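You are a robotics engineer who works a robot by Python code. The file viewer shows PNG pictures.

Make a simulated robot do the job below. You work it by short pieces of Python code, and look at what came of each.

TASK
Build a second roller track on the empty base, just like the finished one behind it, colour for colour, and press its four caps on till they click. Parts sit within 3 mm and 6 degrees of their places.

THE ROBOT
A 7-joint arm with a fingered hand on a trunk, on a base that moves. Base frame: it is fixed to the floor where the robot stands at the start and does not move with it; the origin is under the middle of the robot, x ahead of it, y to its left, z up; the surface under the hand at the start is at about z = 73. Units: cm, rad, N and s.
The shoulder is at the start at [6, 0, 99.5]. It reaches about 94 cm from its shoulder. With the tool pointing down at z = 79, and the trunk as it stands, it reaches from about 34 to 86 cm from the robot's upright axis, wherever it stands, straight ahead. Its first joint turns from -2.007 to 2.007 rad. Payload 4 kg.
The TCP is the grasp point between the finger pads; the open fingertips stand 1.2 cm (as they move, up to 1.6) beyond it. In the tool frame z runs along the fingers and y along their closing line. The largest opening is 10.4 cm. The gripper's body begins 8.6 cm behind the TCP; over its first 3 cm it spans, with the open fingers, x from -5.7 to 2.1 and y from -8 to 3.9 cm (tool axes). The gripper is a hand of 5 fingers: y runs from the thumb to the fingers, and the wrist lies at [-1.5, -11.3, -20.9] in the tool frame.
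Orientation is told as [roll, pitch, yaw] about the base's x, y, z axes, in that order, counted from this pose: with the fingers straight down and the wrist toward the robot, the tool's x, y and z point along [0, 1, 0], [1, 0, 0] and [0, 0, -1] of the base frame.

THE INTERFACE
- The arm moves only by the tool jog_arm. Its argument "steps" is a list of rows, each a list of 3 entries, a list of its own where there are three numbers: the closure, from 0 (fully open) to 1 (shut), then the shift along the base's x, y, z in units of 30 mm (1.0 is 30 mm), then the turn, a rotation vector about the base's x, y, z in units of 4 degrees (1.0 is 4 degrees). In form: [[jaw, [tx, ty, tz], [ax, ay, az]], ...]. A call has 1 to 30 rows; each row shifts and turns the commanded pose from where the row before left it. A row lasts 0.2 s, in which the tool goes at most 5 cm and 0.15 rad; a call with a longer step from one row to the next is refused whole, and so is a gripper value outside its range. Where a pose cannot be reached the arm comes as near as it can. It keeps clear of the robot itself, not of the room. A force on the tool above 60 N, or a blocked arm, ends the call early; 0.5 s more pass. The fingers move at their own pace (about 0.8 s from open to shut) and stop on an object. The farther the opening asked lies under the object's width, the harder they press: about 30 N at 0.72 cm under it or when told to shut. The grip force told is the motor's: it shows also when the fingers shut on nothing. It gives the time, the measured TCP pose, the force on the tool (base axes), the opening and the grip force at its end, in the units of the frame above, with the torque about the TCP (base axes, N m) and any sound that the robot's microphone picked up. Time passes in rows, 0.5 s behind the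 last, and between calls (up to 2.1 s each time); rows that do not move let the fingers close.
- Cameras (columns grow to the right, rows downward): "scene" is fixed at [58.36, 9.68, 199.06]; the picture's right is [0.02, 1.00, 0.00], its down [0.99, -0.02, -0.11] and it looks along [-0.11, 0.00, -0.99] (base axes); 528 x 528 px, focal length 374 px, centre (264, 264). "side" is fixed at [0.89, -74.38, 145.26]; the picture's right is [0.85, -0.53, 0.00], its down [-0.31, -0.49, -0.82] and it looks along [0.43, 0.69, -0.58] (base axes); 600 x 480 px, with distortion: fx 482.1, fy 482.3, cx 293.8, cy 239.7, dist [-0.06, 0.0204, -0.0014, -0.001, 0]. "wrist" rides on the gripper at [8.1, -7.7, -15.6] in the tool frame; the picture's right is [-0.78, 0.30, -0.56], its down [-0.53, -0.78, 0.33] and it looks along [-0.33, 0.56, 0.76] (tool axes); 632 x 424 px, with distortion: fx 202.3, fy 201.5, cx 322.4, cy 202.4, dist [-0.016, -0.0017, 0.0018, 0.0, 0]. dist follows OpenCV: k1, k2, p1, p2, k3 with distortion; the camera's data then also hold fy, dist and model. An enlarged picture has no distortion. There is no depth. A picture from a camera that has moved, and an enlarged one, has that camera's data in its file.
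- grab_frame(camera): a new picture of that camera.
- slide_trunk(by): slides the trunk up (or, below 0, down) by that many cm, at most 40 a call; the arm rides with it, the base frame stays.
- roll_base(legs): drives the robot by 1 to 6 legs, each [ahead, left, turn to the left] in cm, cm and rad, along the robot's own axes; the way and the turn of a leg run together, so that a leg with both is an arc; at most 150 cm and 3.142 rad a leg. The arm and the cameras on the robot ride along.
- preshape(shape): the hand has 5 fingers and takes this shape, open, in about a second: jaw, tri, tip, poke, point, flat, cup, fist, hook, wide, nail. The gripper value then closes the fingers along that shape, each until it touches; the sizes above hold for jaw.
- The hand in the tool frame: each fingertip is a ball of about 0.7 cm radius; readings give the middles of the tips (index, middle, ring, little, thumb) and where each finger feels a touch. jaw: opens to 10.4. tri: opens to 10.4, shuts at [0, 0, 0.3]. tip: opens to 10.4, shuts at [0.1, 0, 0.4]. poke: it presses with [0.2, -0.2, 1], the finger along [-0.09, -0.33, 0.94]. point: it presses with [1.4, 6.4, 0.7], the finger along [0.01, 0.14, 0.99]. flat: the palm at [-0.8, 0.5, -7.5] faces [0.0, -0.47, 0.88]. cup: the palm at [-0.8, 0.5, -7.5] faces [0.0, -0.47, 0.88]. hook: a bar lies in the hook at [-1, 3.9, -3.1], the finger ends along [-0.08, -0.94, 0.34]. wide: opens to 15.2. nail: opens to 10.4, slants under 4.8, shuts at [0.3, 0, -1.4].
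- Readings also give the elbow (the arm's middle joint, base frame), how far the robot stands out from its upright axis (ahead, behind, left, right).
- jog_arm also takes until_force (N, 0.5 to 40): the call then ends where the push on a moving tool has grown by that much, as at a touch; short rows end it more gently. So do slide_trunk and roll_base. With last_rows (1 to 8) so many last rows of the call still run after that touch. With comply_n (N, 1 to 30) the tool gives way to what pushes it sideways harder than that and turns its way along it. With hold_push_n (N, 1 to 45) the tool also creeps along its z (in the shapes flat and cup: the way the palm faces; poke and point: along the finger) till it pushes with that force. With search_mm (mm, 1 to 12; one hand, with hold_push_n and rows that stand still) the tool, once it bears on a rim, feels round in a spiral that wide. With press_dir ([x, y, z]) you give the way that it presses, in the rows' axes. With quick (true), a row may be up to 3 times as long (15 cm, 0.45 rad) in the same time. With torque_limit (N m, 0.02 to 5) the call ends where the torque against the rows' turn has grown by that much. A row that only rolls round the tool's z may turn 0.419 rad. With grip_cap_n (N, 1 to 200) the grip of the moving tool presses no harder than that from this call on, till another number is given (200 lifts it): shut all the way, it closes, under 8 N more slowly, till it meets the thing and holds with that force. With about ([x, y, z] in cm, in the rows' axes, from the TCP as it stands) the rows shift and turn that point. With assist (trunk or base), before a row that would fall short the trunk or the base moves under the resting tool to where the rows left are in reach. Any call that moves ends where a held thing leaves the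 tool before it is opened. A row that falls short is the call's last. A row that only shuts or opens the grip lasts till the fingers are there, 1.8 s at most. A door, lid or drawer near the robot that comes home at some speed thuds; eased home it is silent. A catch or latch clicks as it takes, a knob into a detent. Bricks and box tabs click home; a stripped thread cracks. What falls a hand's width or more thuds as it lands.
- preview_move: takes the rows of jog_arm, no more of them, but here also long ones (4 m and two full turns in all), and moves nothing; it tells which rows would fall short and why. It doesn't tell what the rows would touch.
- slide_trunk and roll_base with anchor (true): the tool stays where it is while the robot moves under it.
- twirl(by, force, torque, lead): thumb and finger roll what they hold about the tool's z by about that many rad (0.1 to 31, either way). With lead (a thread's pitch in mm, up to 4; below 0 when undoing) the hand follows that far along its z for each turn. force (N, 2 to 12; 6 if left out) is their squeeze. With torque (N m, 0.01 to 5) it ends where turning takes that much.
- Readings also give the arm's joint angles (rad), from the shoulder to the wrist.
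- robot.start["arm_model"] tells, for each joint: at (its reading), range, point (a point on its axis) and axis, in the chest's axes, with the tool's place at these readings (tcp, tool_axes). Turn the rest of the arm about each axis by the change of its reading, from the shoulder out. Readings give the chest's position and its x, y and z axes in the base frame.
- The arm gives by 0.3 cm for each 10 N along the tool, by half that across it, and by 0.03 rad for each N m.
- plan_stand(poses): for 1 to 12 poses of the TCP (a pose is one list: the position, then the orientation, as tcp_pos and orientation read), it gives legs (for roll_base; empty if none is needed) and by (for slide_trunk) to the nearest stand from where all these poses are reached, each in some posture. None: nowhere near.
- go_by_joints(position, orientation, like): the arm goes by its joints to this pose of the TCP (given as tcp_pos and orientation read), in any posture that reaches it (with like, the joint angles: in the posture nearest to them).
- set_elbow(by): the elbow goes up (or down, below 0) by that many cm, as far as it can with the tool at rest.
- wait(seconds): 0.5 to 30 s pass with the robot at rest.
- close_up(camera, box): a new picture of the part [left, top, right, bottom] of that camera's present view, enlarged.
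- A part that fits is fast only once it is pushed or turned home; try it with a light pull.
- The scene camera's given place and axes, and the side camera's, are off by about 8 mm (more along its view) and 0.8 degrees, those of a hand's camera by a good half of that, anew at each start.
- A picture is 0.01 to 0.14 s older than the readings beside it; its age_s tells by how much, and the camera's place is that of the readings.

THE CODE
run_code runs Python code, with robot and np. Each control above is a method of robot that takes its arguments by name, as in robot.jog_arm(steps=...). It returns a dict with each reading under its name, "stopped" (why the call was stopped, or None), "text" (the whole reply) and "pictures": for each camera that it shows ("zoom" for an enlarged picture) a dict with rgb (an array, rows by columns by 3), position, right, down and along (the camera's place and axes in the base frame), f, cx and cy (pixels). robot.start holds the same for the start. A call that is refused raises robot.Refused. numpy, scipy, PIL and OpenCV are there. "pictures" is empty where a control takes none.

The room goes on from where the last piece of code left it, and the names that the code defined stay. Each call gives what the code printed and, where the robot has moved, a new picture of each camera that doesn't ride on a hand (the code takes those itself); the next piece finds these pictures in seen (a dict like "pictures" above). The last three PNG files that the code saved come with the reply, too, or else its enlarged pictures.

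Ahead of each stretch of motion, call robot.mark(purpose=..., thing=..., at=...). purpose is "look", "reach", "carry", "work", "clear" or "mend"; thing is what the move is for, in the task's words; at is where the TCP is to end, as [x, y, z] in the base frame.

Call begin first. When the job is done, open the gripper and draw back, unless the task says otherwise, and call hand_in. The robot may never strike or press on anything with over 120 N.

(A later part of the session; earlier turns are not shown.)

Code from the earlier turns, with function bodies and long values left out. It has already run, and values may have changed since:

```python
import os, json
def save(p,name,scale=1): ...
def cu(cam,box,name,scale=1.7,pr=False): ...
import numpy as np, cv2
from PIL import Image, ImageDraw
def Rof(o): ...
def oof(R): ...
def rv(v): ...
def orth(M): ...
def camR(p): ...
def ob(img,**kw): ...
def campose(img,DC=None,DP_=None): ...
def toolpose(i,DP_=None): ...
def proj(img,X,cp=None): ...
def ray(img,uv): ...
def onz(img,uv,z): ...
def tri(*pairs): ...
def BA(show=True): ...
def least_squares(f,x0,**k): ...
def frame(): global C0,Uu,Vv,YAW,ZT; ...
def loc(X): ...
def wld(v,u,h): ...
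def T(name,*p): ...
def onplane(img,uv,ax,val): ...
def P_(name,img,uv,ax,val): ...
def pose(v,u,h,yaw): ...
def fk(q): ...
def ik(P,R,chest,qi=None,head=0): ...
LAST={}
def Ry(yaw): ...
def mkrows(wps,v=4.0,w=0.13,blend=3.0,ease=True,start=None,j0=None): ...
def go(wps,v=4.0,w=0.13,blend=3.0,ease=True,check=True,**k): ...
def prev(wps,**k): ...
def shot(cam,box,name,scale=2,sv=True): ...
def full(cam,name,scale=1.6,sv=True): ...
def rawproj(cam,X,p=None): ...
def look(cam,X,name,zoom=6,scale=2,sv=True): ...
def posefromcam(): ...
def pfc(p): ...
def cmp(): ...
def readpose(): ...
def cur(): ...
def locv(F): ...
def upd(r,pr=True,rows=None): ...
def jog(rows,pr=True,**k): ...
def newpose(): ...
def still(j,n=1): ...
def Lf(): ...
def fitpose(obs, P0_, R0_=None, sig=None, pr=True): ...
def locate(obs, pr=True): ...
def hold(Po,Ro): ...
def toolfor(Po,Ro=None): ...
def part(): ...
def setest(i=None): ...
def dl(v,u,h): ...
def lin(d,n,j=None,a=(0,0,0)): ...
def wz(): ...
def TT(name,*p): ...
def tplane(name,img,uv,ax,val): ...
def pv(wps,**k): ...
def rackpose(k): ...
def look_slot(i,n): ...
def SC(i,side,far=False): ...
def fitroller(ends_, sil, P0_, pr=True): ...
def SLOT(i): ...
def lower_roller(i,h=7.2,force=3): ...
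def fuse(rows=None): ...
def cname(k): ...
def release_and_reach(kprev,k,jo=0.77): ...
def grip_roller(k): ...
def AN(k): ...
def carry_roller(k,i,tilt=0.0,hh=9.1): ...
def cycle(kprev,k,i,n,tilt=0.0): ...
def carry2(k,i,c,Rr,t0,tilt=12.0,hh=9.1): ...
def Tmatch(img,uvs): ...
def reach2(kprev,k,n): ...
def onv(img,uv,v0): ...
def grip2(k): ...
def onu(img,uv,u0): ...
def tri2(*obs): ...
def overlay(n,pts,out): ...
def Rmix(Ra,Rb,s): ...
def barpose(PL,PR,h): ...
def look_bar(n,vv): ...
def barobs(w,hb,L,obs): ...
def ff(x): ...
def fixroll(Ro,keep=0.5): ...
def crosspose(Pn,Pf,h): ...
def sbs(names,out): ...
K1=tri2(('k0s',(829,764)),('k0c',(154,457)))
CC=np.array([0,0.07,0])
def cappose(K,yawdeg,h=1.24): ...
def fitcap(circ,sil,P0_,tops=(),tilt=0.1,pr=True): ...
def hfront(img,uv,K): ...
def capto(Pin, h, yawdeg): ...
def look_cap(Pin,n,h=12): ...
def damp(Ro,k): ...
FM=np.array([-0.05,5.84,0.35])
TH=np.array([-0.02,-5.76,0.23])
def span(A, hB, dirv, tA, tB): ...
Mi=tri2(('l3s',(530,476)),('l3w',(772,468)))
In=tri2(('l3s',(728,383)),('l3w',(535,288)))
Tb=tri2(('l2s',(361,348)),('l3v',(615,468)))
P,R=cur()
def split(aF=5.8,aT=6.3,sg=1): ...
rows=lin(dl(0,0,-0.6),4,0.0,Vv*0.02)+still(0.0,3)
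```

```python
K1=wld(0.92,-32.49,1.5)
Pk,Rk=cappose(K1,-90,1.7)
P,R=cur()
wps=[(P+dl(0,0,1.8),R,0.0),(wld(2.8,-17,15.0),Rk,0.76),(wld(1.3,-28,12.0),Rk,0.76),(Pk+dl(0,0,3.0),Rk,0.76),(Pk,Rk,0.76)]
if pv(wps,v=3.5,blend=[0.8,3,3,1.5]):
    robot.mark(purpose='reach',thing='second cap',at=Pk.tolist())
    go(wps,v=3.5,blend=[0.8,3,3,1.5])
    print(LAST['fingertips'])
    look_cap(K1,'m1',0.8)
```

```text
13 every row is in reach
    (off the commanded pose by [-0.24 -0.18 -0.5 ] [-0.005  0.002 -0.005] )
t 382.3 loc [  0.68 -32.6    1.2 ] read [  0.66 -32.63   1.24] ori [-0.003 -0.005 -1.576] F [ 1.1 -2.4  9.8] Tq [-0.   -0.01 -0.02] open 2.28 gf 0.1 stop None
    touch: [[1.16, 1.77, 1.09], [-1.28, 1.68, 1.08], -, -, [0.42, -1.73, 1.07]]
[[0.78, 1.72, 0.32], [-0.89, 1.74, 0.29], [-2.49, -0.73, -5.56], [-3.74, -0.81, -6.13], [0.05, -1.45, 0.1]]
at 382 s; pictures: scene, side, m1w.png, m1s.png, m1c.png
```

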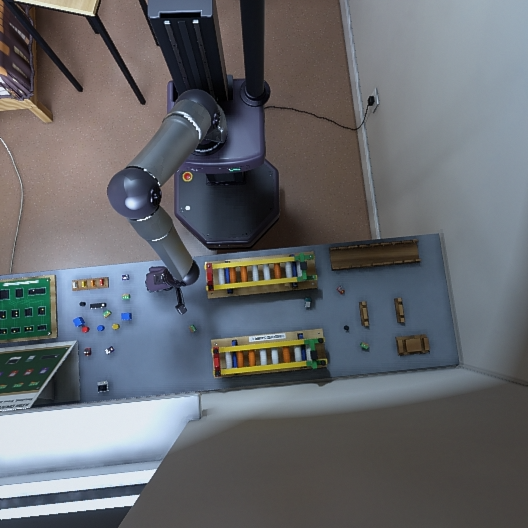

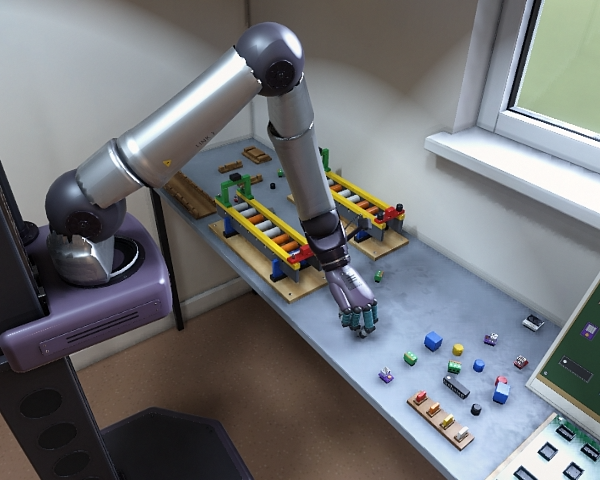

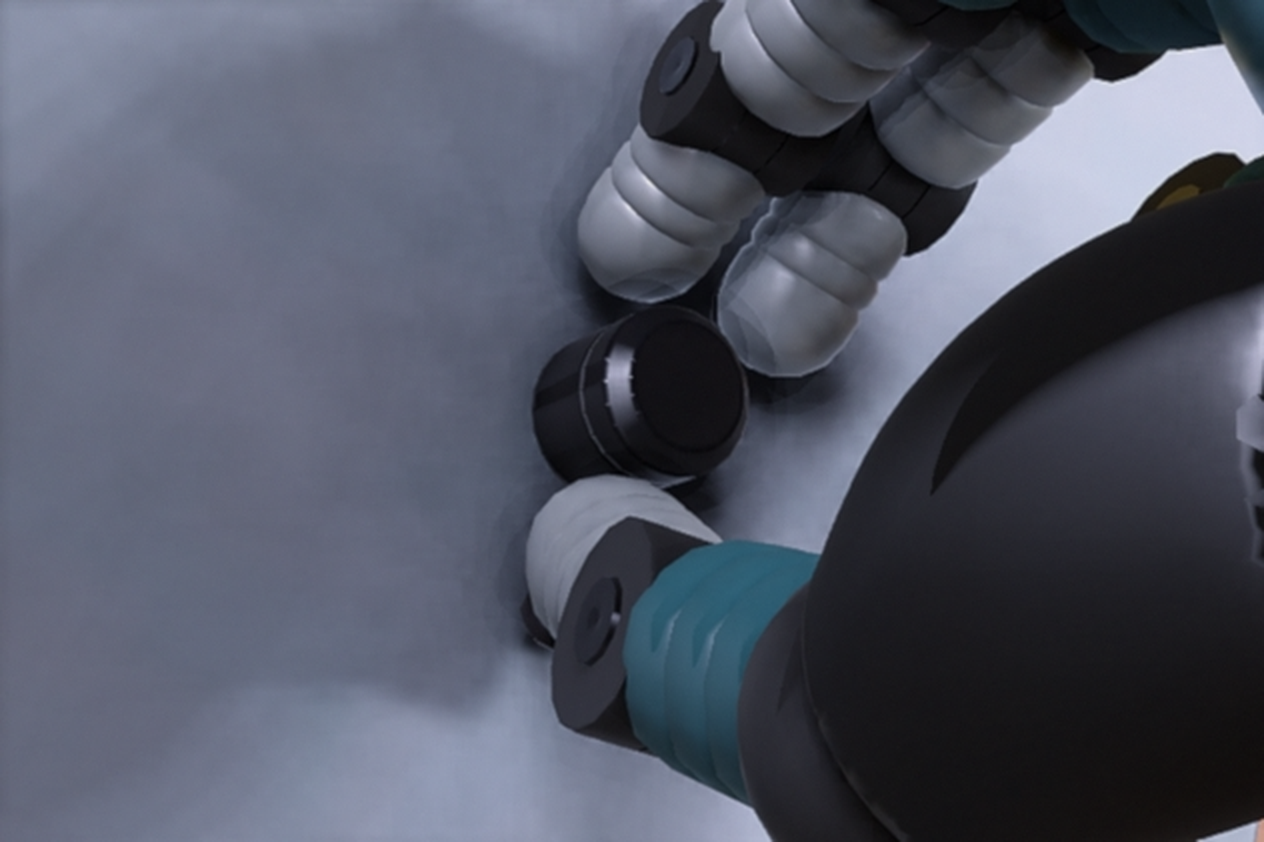

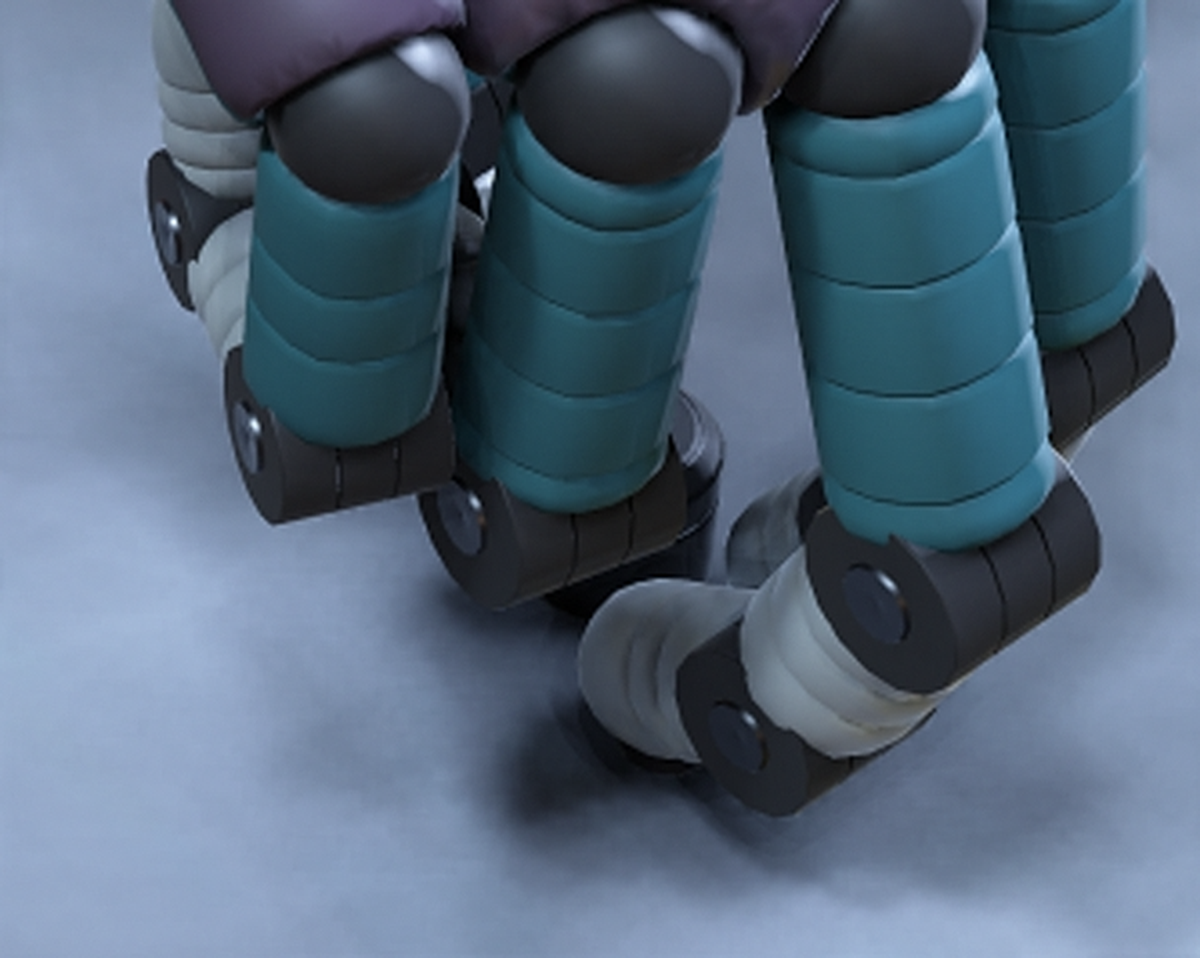

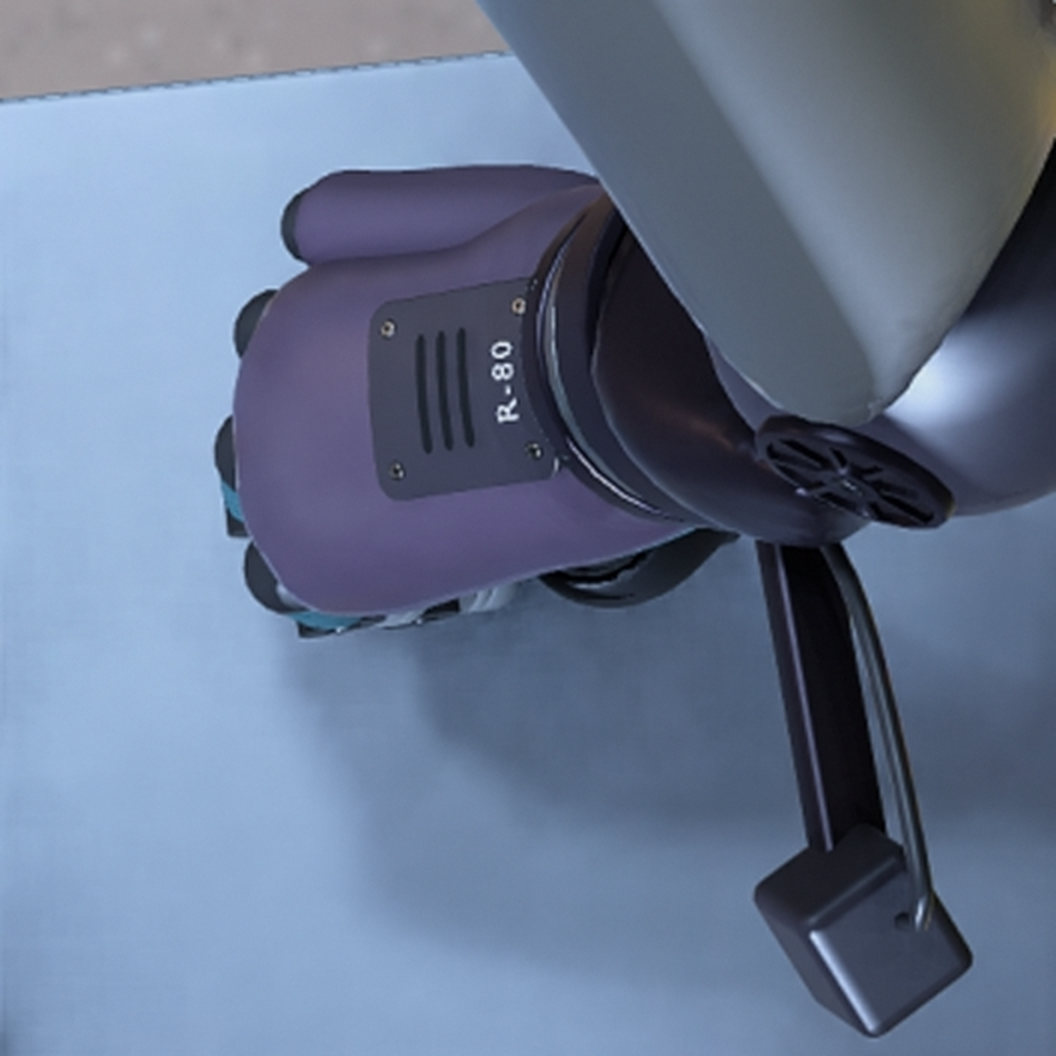

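```python
locate(Tmatch('m1c',[(388,328),(518,305),(397,470),(534,451)]))
Kc=onz('m1w',(682,385),ZT+1.5); P,R=cur(); print('cap',loc(Kc).round(2),'in tool',(R.T@(Kc-P)).round(2))
look('scene',wld(0,-16,11),'m2c',12)
look('side',wld(0,-16,10.3),'m2s',13)
look('side',wld(24,-16,10.3),'m2m',15)
```

```text
hand [  0.68 -32.5    1.17] moved [-0.    0.09 -0.02] [-0.0003 -0.      0.    ] res [-1.  0.  1. -0. -1.  1. -0. -0.]
cap [  0.92 -32.65   1.5 ] in tool [ 0.24  0.14 -0.33]
at 382 s; pictures: m2c.png, m2s.png, m2m.png
```

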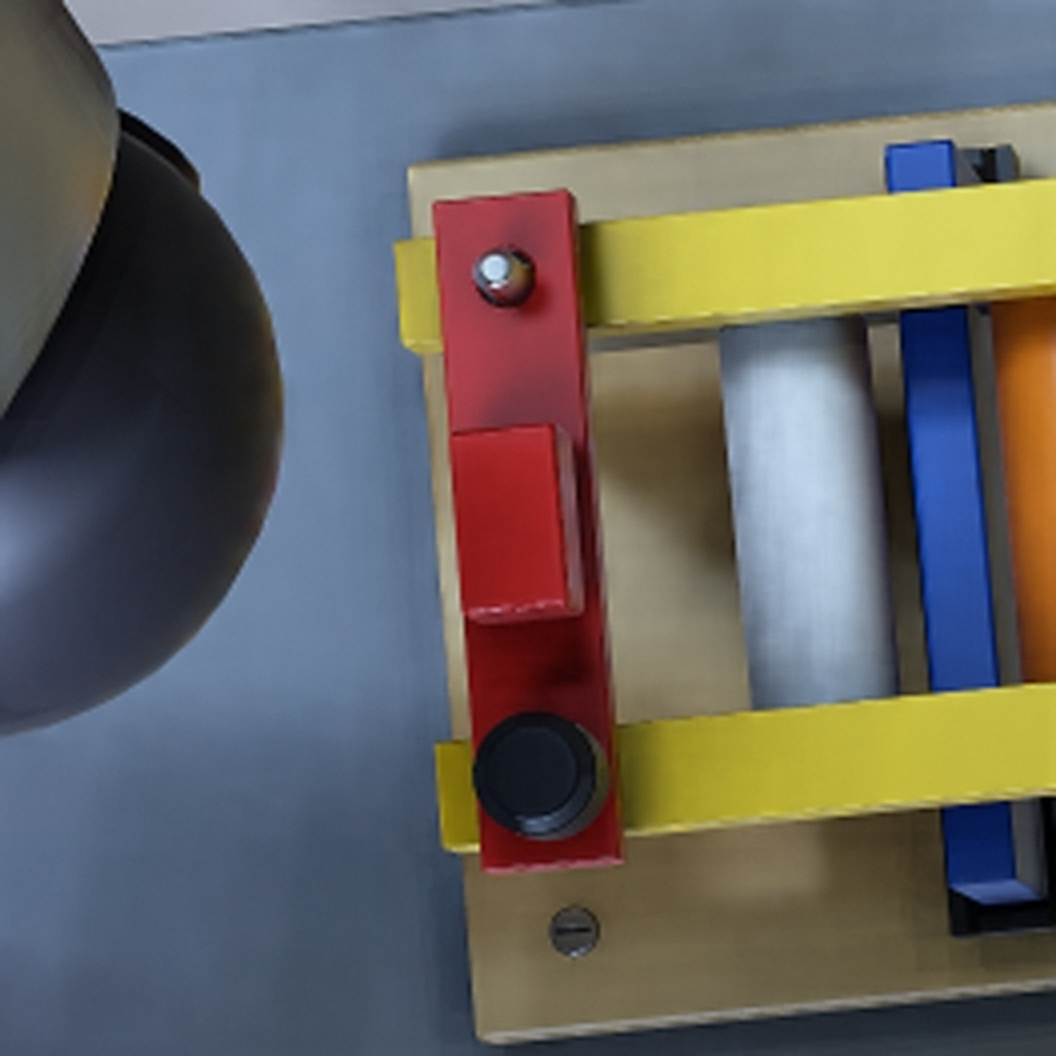

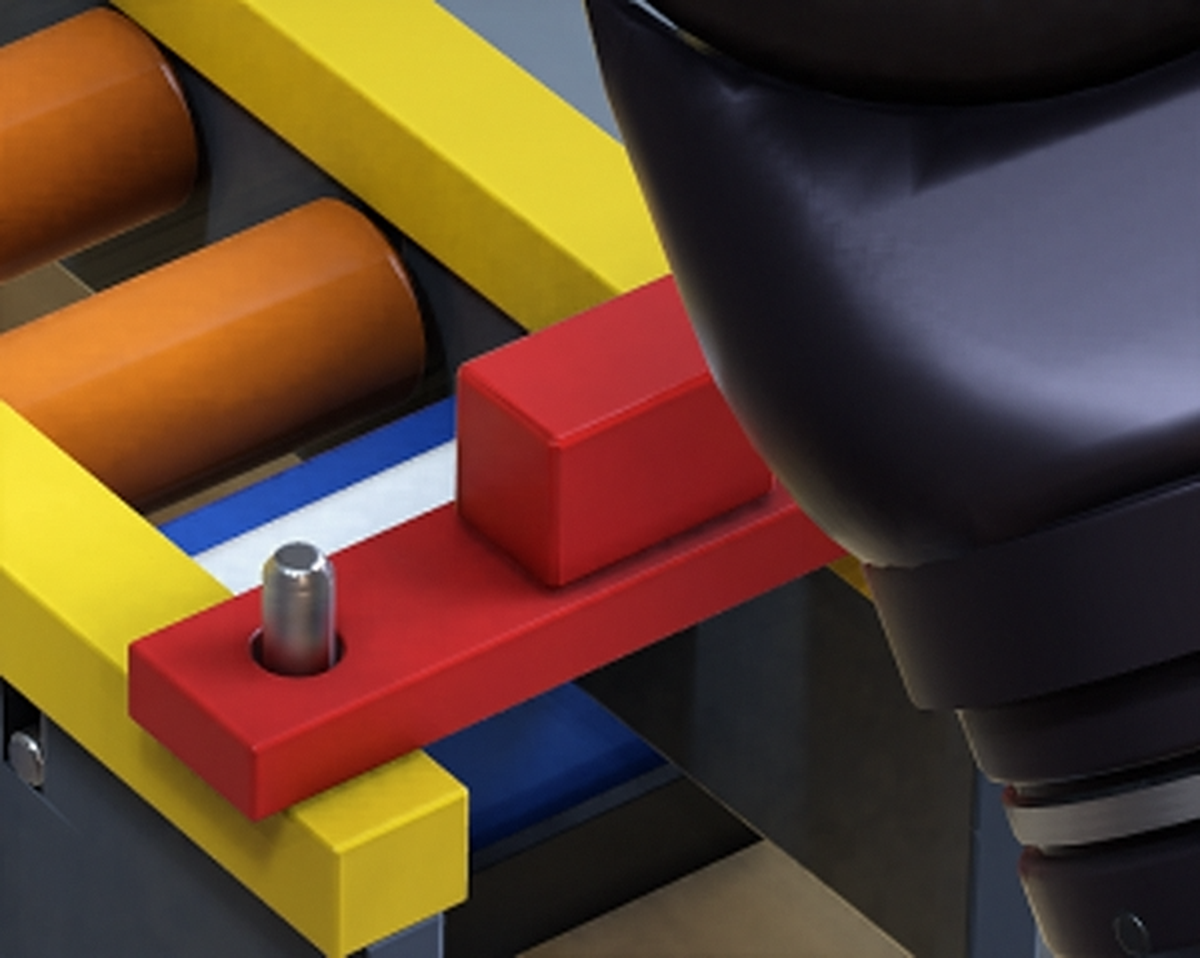

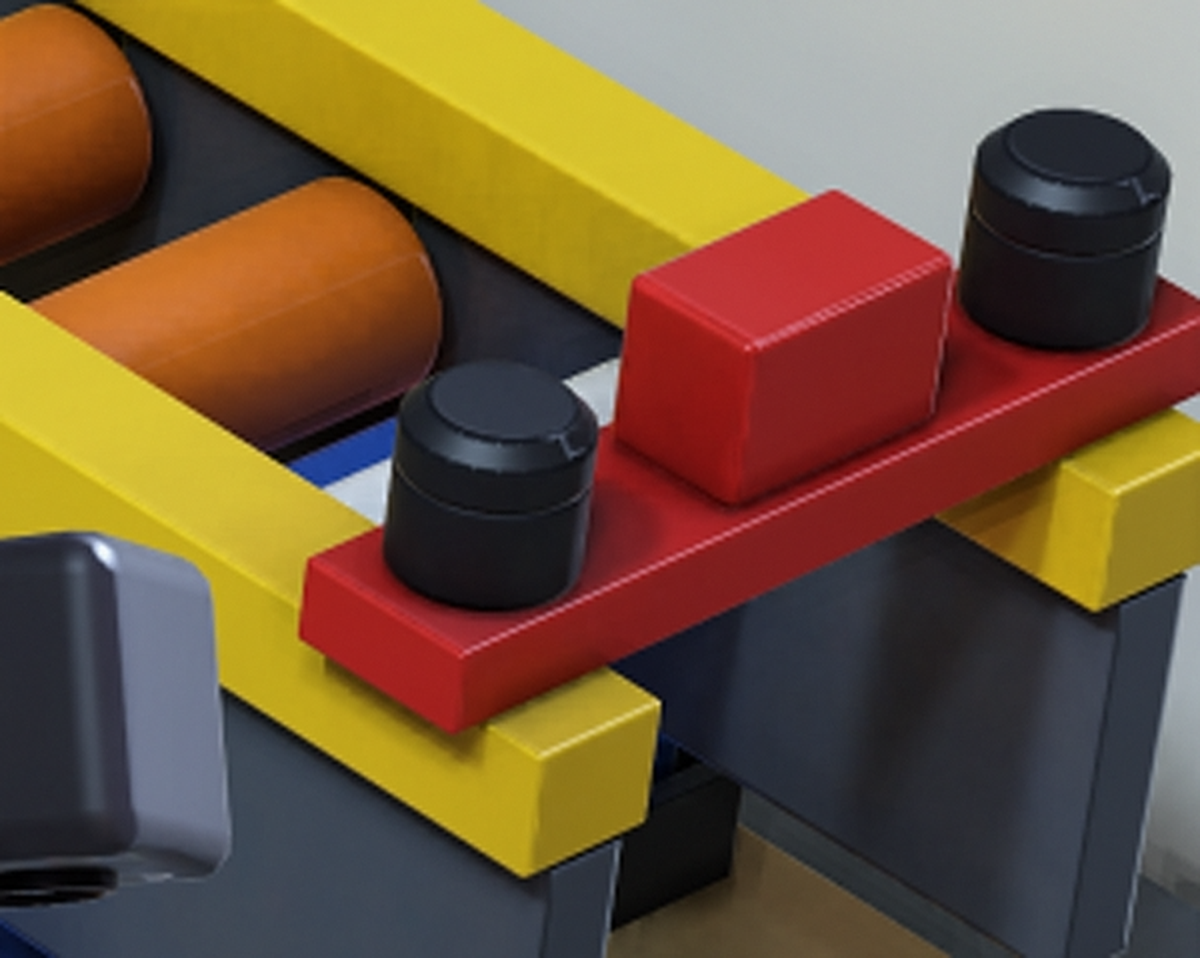

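```python
PnR=tri2(('m2c',(495,265)),('m2s',(297,555)))
print('far cap top',loc(onz('m2c',(533,773),ZT+11.58)).round(2))
robot.mark(purpose='reach',thing='second cap',at=wld(0.92,-32.58,1.4).tolist())
jog(lin(dl(0.05,-0.02,0.35),1,0.76)+lin(dl(0.17,-0.06,0.15),1,0.76)+still(1.0,1),grip_cap_n=8)
print(LAST['fingertips'])
P,R=cur(); hold(np.array([*(P+R@CC)[:2],ZT]),Lf())
ok=LAST['opening']>0.3 and LAST['finger_force']>5
Ph,Rh=capto(PnR,11.6,-90)
wps=[(P+dl(0,0,3),R,1.0),(wld(-1.5,-25,13.5),Rh,1.0),(Ph+dl(0,-1.0,1.4),Rh,1.0),(Ph,Rh,1.0)]
if ok and pv(wps,v=3.0,blend=[1.5,3,1.0]):
    robot.mark(purpose='carry',thing='second cap',at=capto(PnR,10.27,-90)[0].tolist())
    go(wps,v=3.0,blend=[1.5,3,1.0])
    look_cap(PnR,'m3',12)
```

```text
[ -3.28 -16.06  11.06] res [[-1.0, 2.0], [-2.0, -0.0]]
far cap top [  3.34 -16.02  11.58]
    (off the commanded pose by [ 0.12  0.1  -0.32] [0.003 0.002 0.004] )
t 385.4 loc [  1.02 -32.48   1.35] read [  0.99 -32.45   1.45] ori [-0.005 -0.002 -1.572] F [ 0.2  0.1 -0.2] Tq [-0.01  0.01 -0.01] open 0.85 gf 7.0 stop None
    touch: [[0.61, 0.44, 0.31], [-0.5, 0.48, 0.45], -, -, [0.04, -0.92, 0.23]]
[[0.94, 0.91, 0.48], [-0.8, 0.92, 0.43], [-2.5, -0.63, -6.51], [-3.66, -0.63, -7.02], [0.03, -1.35, 0.34]]
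in tool [0.01 0.07 1.35]
11 every row is in reach
t 388.4 loc [ -3.38 -15.94  12.93] read [ -3.39 -15.92  13.1 ] ori [-0.004  0.003 -1.573] F [0.2 0.2 1.1] Tq [-0.02  0.02  0.  ] open 0.83 gf 8.2 stop None
    touch: [[0.61, 0.49, 0.29], [-0.49, 0.49, 0.49], -, -, [-0.01, -0.87, 0.29]]
at 388 s; pictures: scene, side, m3w.png, m3s.png, m3c.png
```

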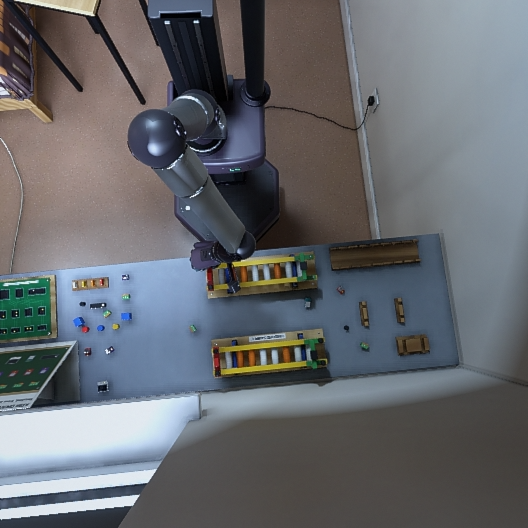

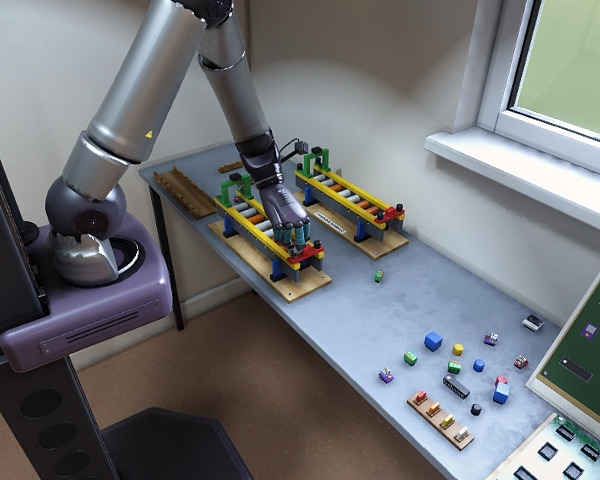

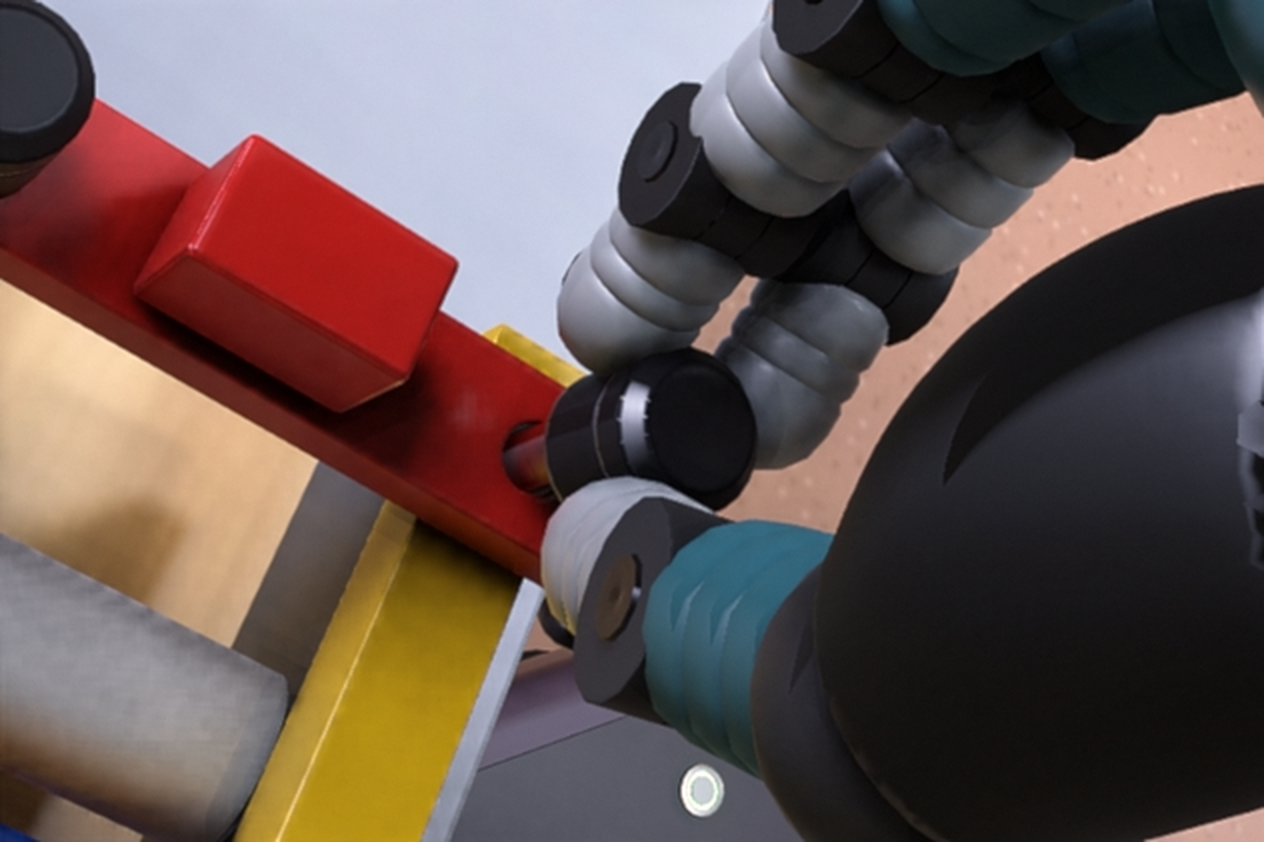

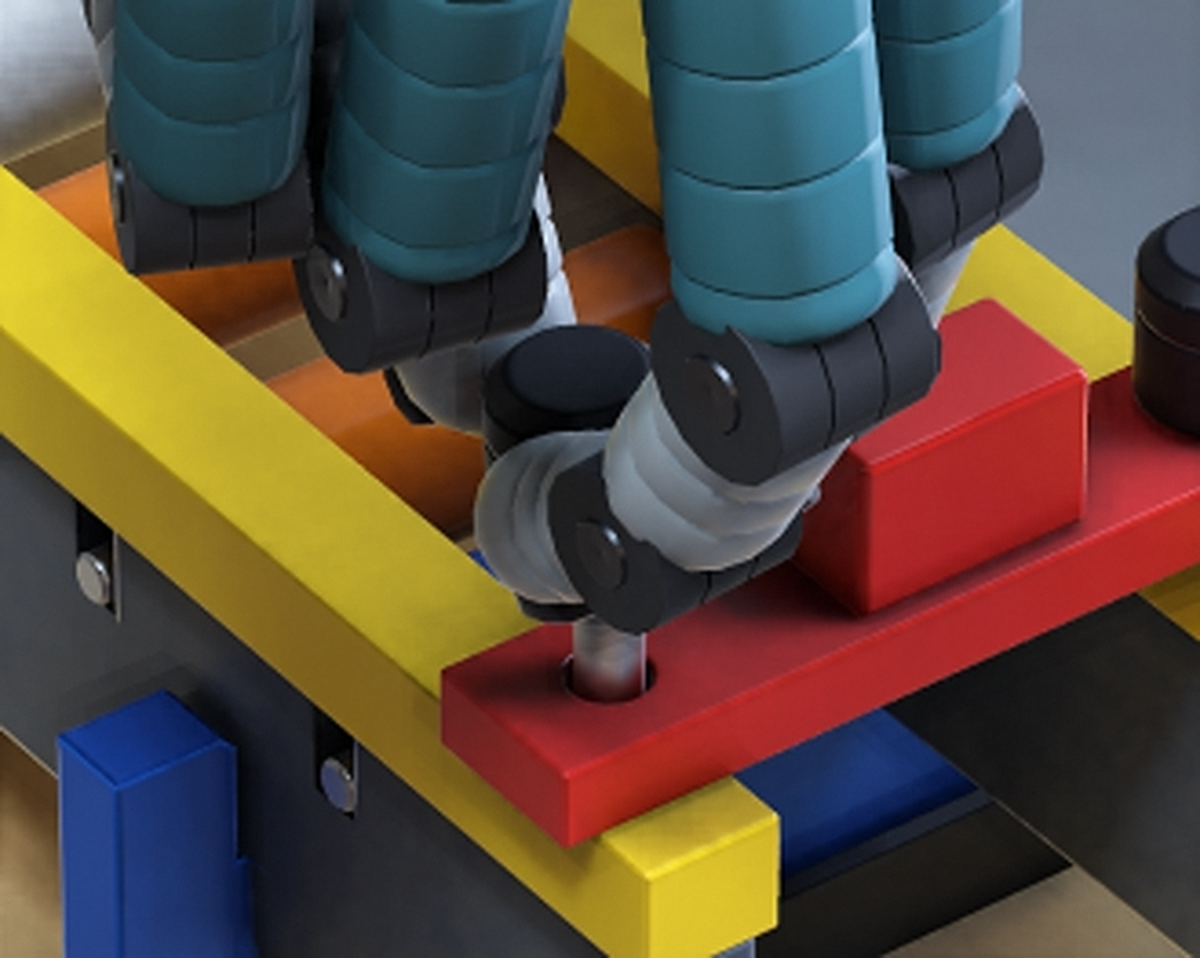

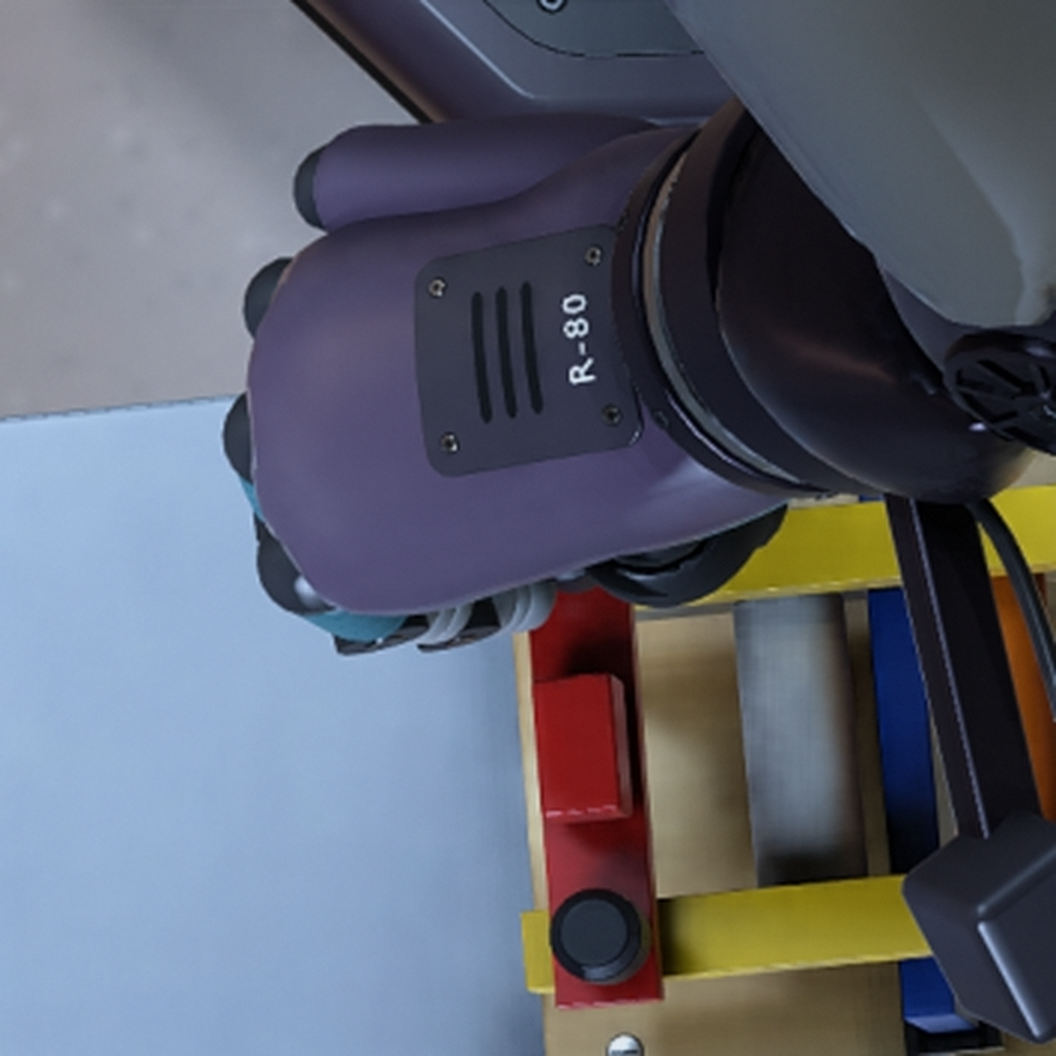

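```python
locate(Tmatch('m3c',[(437,288),(593,255),(449,442),(612,413)]))
Pc,Rc=part()
look('wrist',Pc+[0,0,0.3],'m4w',11)
im=np.array(Image.open('m4w.png').convert('RGB')).astype(float)/255
Image.fromarray((im**0.6*255).astype(np.uint8)).save('m4w.png')
print('hole by wrist',loc(onz('m3w',(540,458),ZT+9.97)).round(2))
```

```text
hand [ -3.4  -15.92  12.93] moved [-0.02  0.02 -0.01] [-0.     -0.0002  0.0001] res [-0. -1.  1. -1. -0.  1. -0.  2.]
hole by wrist [ -3.37 -16.15   9.97]
at 388 s; pictures: m4w.png
```

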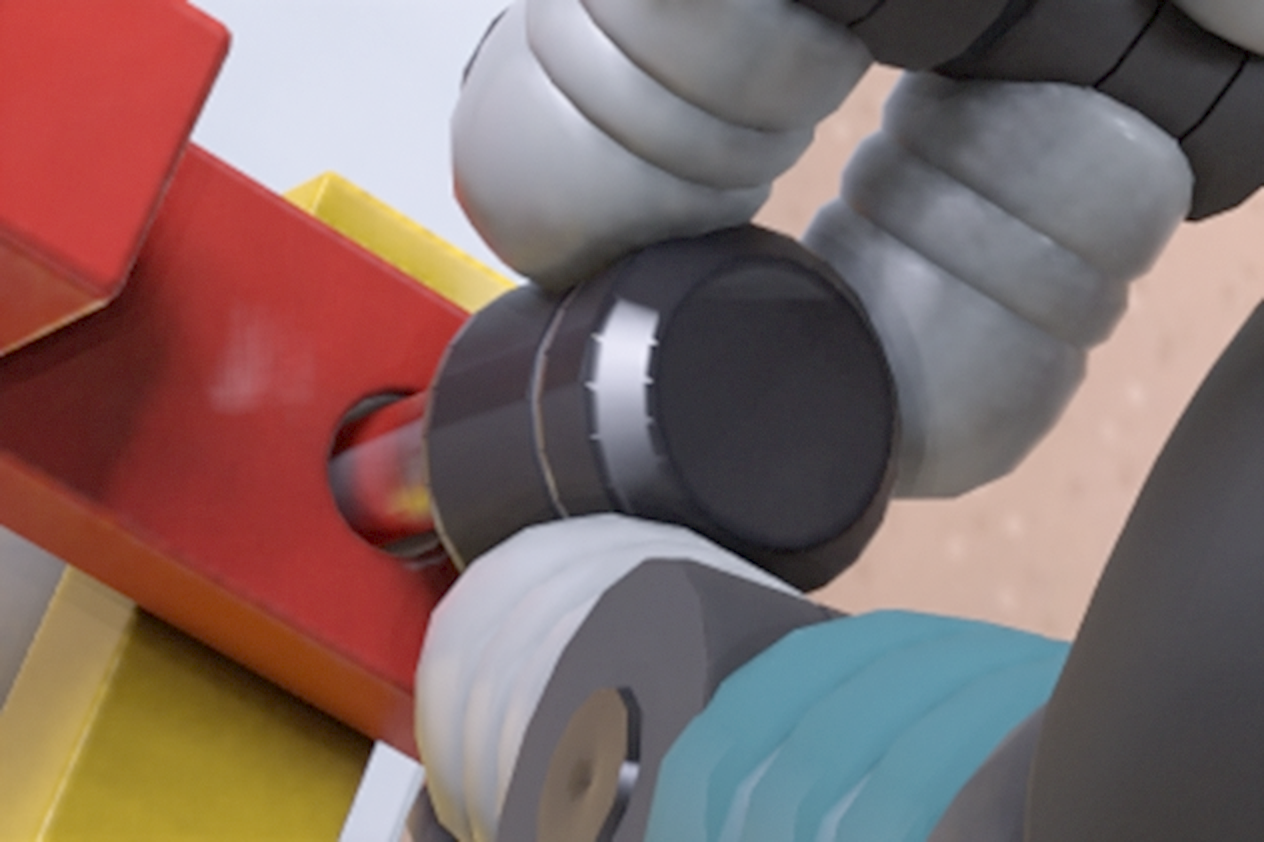

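```python
Hs=onz('m2c',(504,277),ZT+9.97); print('hole scene',loc(Hs).round(2),'wrist',loc(onz('m4w',(407,478),ZT+9.97)).round(2))
def sildist(img,uv,P):
    t,e=ray(img,uv); n=np.cross(e,[0,0,1.]); n/=np.linalg.norm(n); return round(float((P-t)@n),2),locv(n).round(2)
print([sildist('m4w',uv,PnR) for uv in [(420,394),(430,532)]],[sildist('m3s',uv,PnR) for uv in [(573,650),(646,650)]])
Pc,Rc=fitcap(circ=[('m4w',(426,440),0.8,0),('m4w',(445,352),0.8,0),('m4w',(444,543),0.8,0),('m4w',(534,400),0.8,0.91),('m4w',(550,325),0.8,0.91),('m4w',(556,500),0.8,0.91),
 ('m4w',(651,400),0.56,1.5),('m4w',(893,410),0.56,1.5),('m4w',(765,256),0.56,1.5),('m4w',(785,552),0.56,1.5),('m3s',(501,366),0.56,1.5),('m3s',(578,325),0.56,1.5),('m3s',(574,411),0.56,1.5)],sil=[('m3s',(483,420))],P0_=Pc)
print('pin',loc(PnR).round(2))
```

```text
hole scene [ -3.27 -16.09   9.97] wrist [ -3.35 -16.11   9.97]
[(0.32, array([-0.74,  0.67,  0.  ])), (-0.29, array([-0.71,  0.71,  0.  ]))] [(0.27, array([ 0.81, -0.59,  0.  ])), (-0.33, array([ 0.8, -0.6,  0. ]))]
cap bottom [ -3.39 -15.89  11.67] tilt v,u [-1.9 -2. ] sd [0.03 0.04 0.02] [1.9 1.4] res [-0.4  0.1  0.4  0.1  0.4 -0.6  1.7  1.2  2.2  1.6  1.9  0.6  1.  -1. ]
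pin [ -3.28 -16.06  11.06]
at 388 s; pictures: none, as the robot has not moved
```

```python
hold(Pc,damp(Rc,0.5))
P1,R1=capto(PnR,11.3,-90); P2,_=capto(PnR,10.24,-90)
rows=mkrows([(P1,R1,1.0)],v=0.4,ease=False)+lin(P2-P1,4,1.0)
jog(rows,until_force=3)
print('cap bottom',loc(part()[0]).round(2))
look('wrist',wld(-3.3,-16.05,10.8),'m5w',8); look('side',wld(-3.3,-16.05,10.8),'m5s',13)
```

```text
in tool [ 0.02 -0.03  1.26]
t 390.0 loc [ -3.28 -16.13  11.51] read [ -3.36 -16.26  11.6 ] ori [-0.023  0.016 -1.572] F [ 0.1 -0.8  1.8] Tq [-0.03  0.02 -0.03] open 0.84 gf 8.0 stop None
    touch: [[0.58, 0.49, 0.32], [-0.53, 0.51, 0.54], -, -, [-0.08, -0.89, 0.35]]
cap bottom [ -3.29 -16.08  10.25]
at 390 s; pictures: scene, side, m5w.png, m5s.png
```

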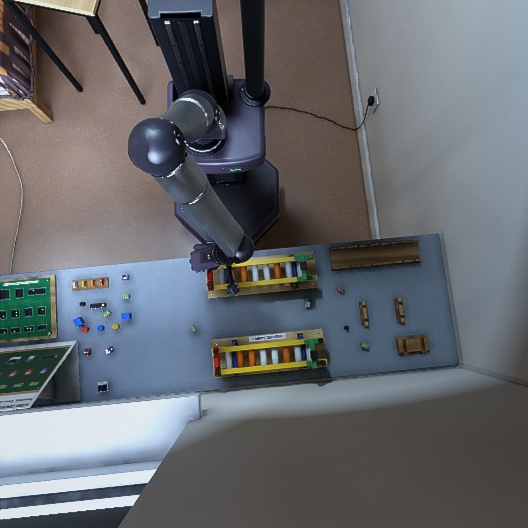

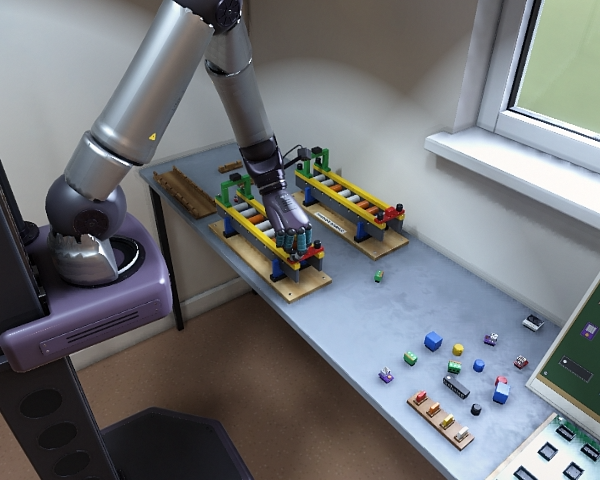

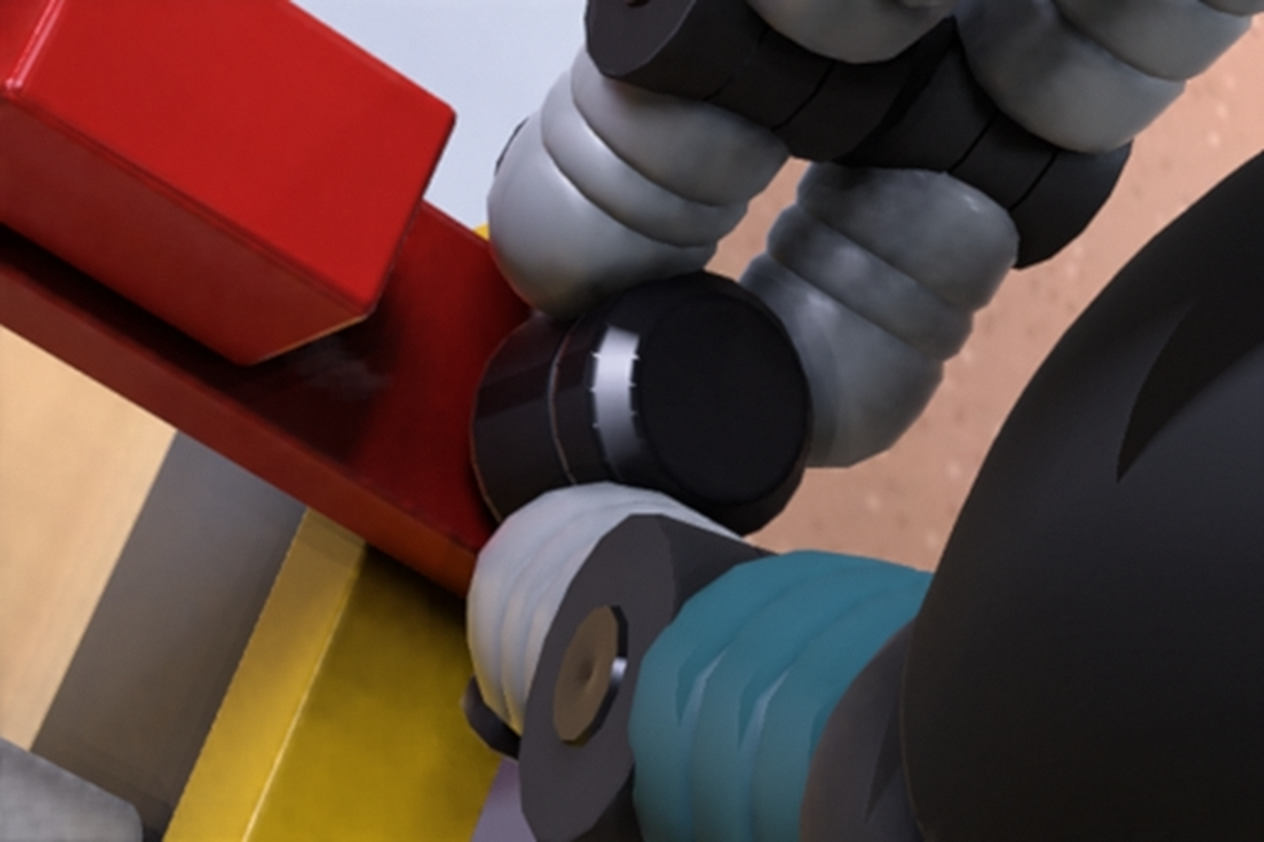

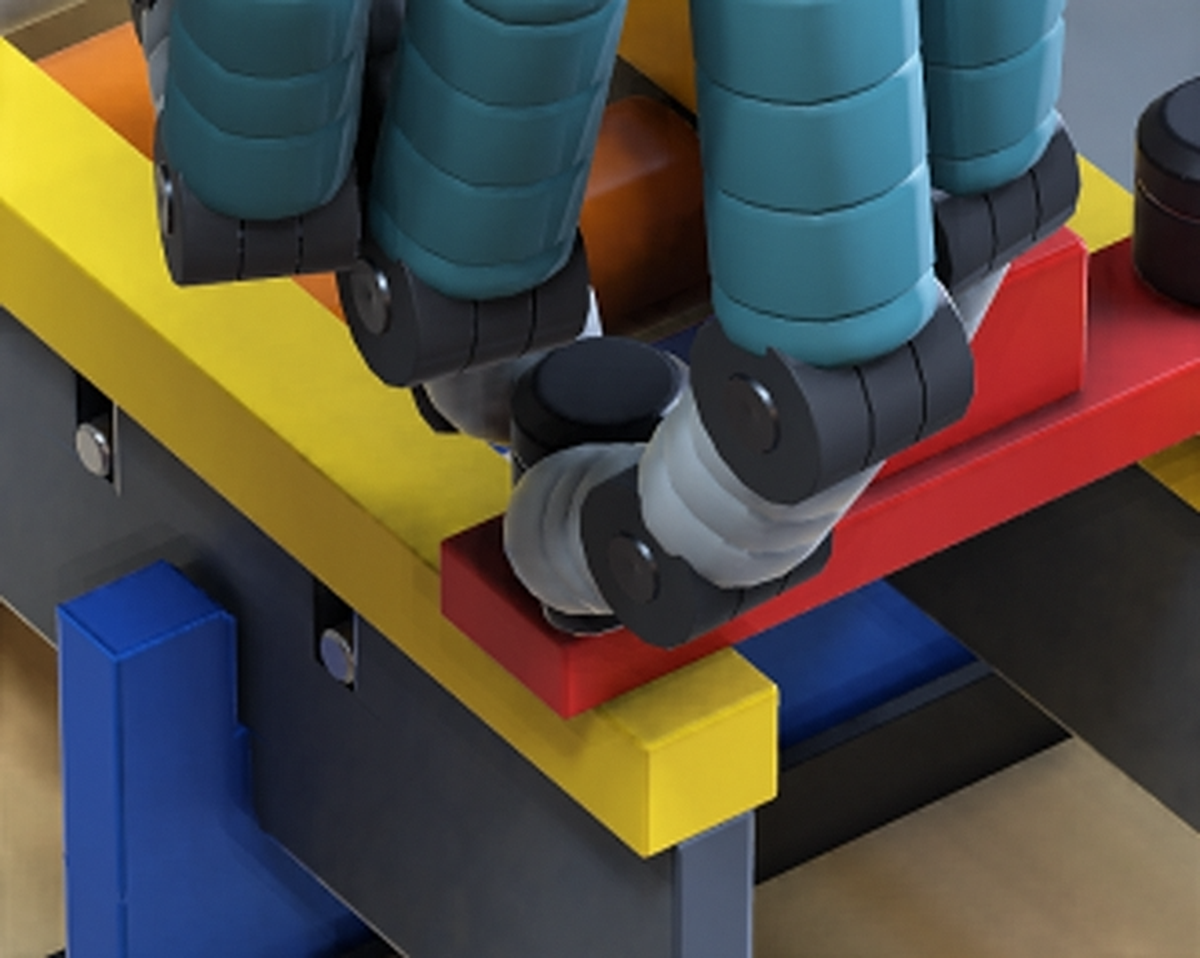

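```python
Rp=Rof([0,-0.192,YAW-np.pi/2]); Pp=wld(-3.28-0.03,-16.06+5.85,11.38)
print(loc(Pp+Rp@FM).round(2),loc(Pp+Rp@TH).round(2))
P,R=cur()
wps=[(P+dl(0,0.2,1.9),R,0.78),(Pp+dl(0,0,0.6),Rp,0.0)]
robot.mark(purpose='reach',thing='cap on the near right pin',at=Pp.tolist())
rows=still(0.82,1)+mkrows(wps,v=1.6,w=0.06,blend=0.6,j0=0.82)
print(robot.preview_move(steps=rows)['text'][:100])
jog(rows,grip_cap_n=40)
print(LAST['fingertips'])
look('wrist',wld(-3.3,-16,12.2),'m6w',10)
look('side',wld(-3.3,-16,12.2),'m6s',16)
look('scene',wld(-3.3,-10.5,12),'m6c',8)
```

```text
[ -3.36 -16.01  12.15] [-3.33 -4.6  10.06]
every row is in reach
fingertips at the last pose, as now bent (base frame): [[44.8, -1.3, 84.7], [4
t 393.3 loc [ -3.22 -10.22  12.01] read [ -3.15 -10.25  12.09] ori [ 0.002 -0.189 -1.57 ] F [ 0.3 -0.2  0.4] Tq [ 0.01 -0.01  0.  ] open 9.66 gf 0.0 stop None
[[0.92, 5.89, 0.4], [-0.83, 5.87, 0.49], [-2.53, -0.7, -5.51], [-3.62, -0.8, -6.16], [-0.05, -5.88, 0.11]]
at 399 s; pictures: scene, side, m6w.png, m6s.png, m6c.png
```

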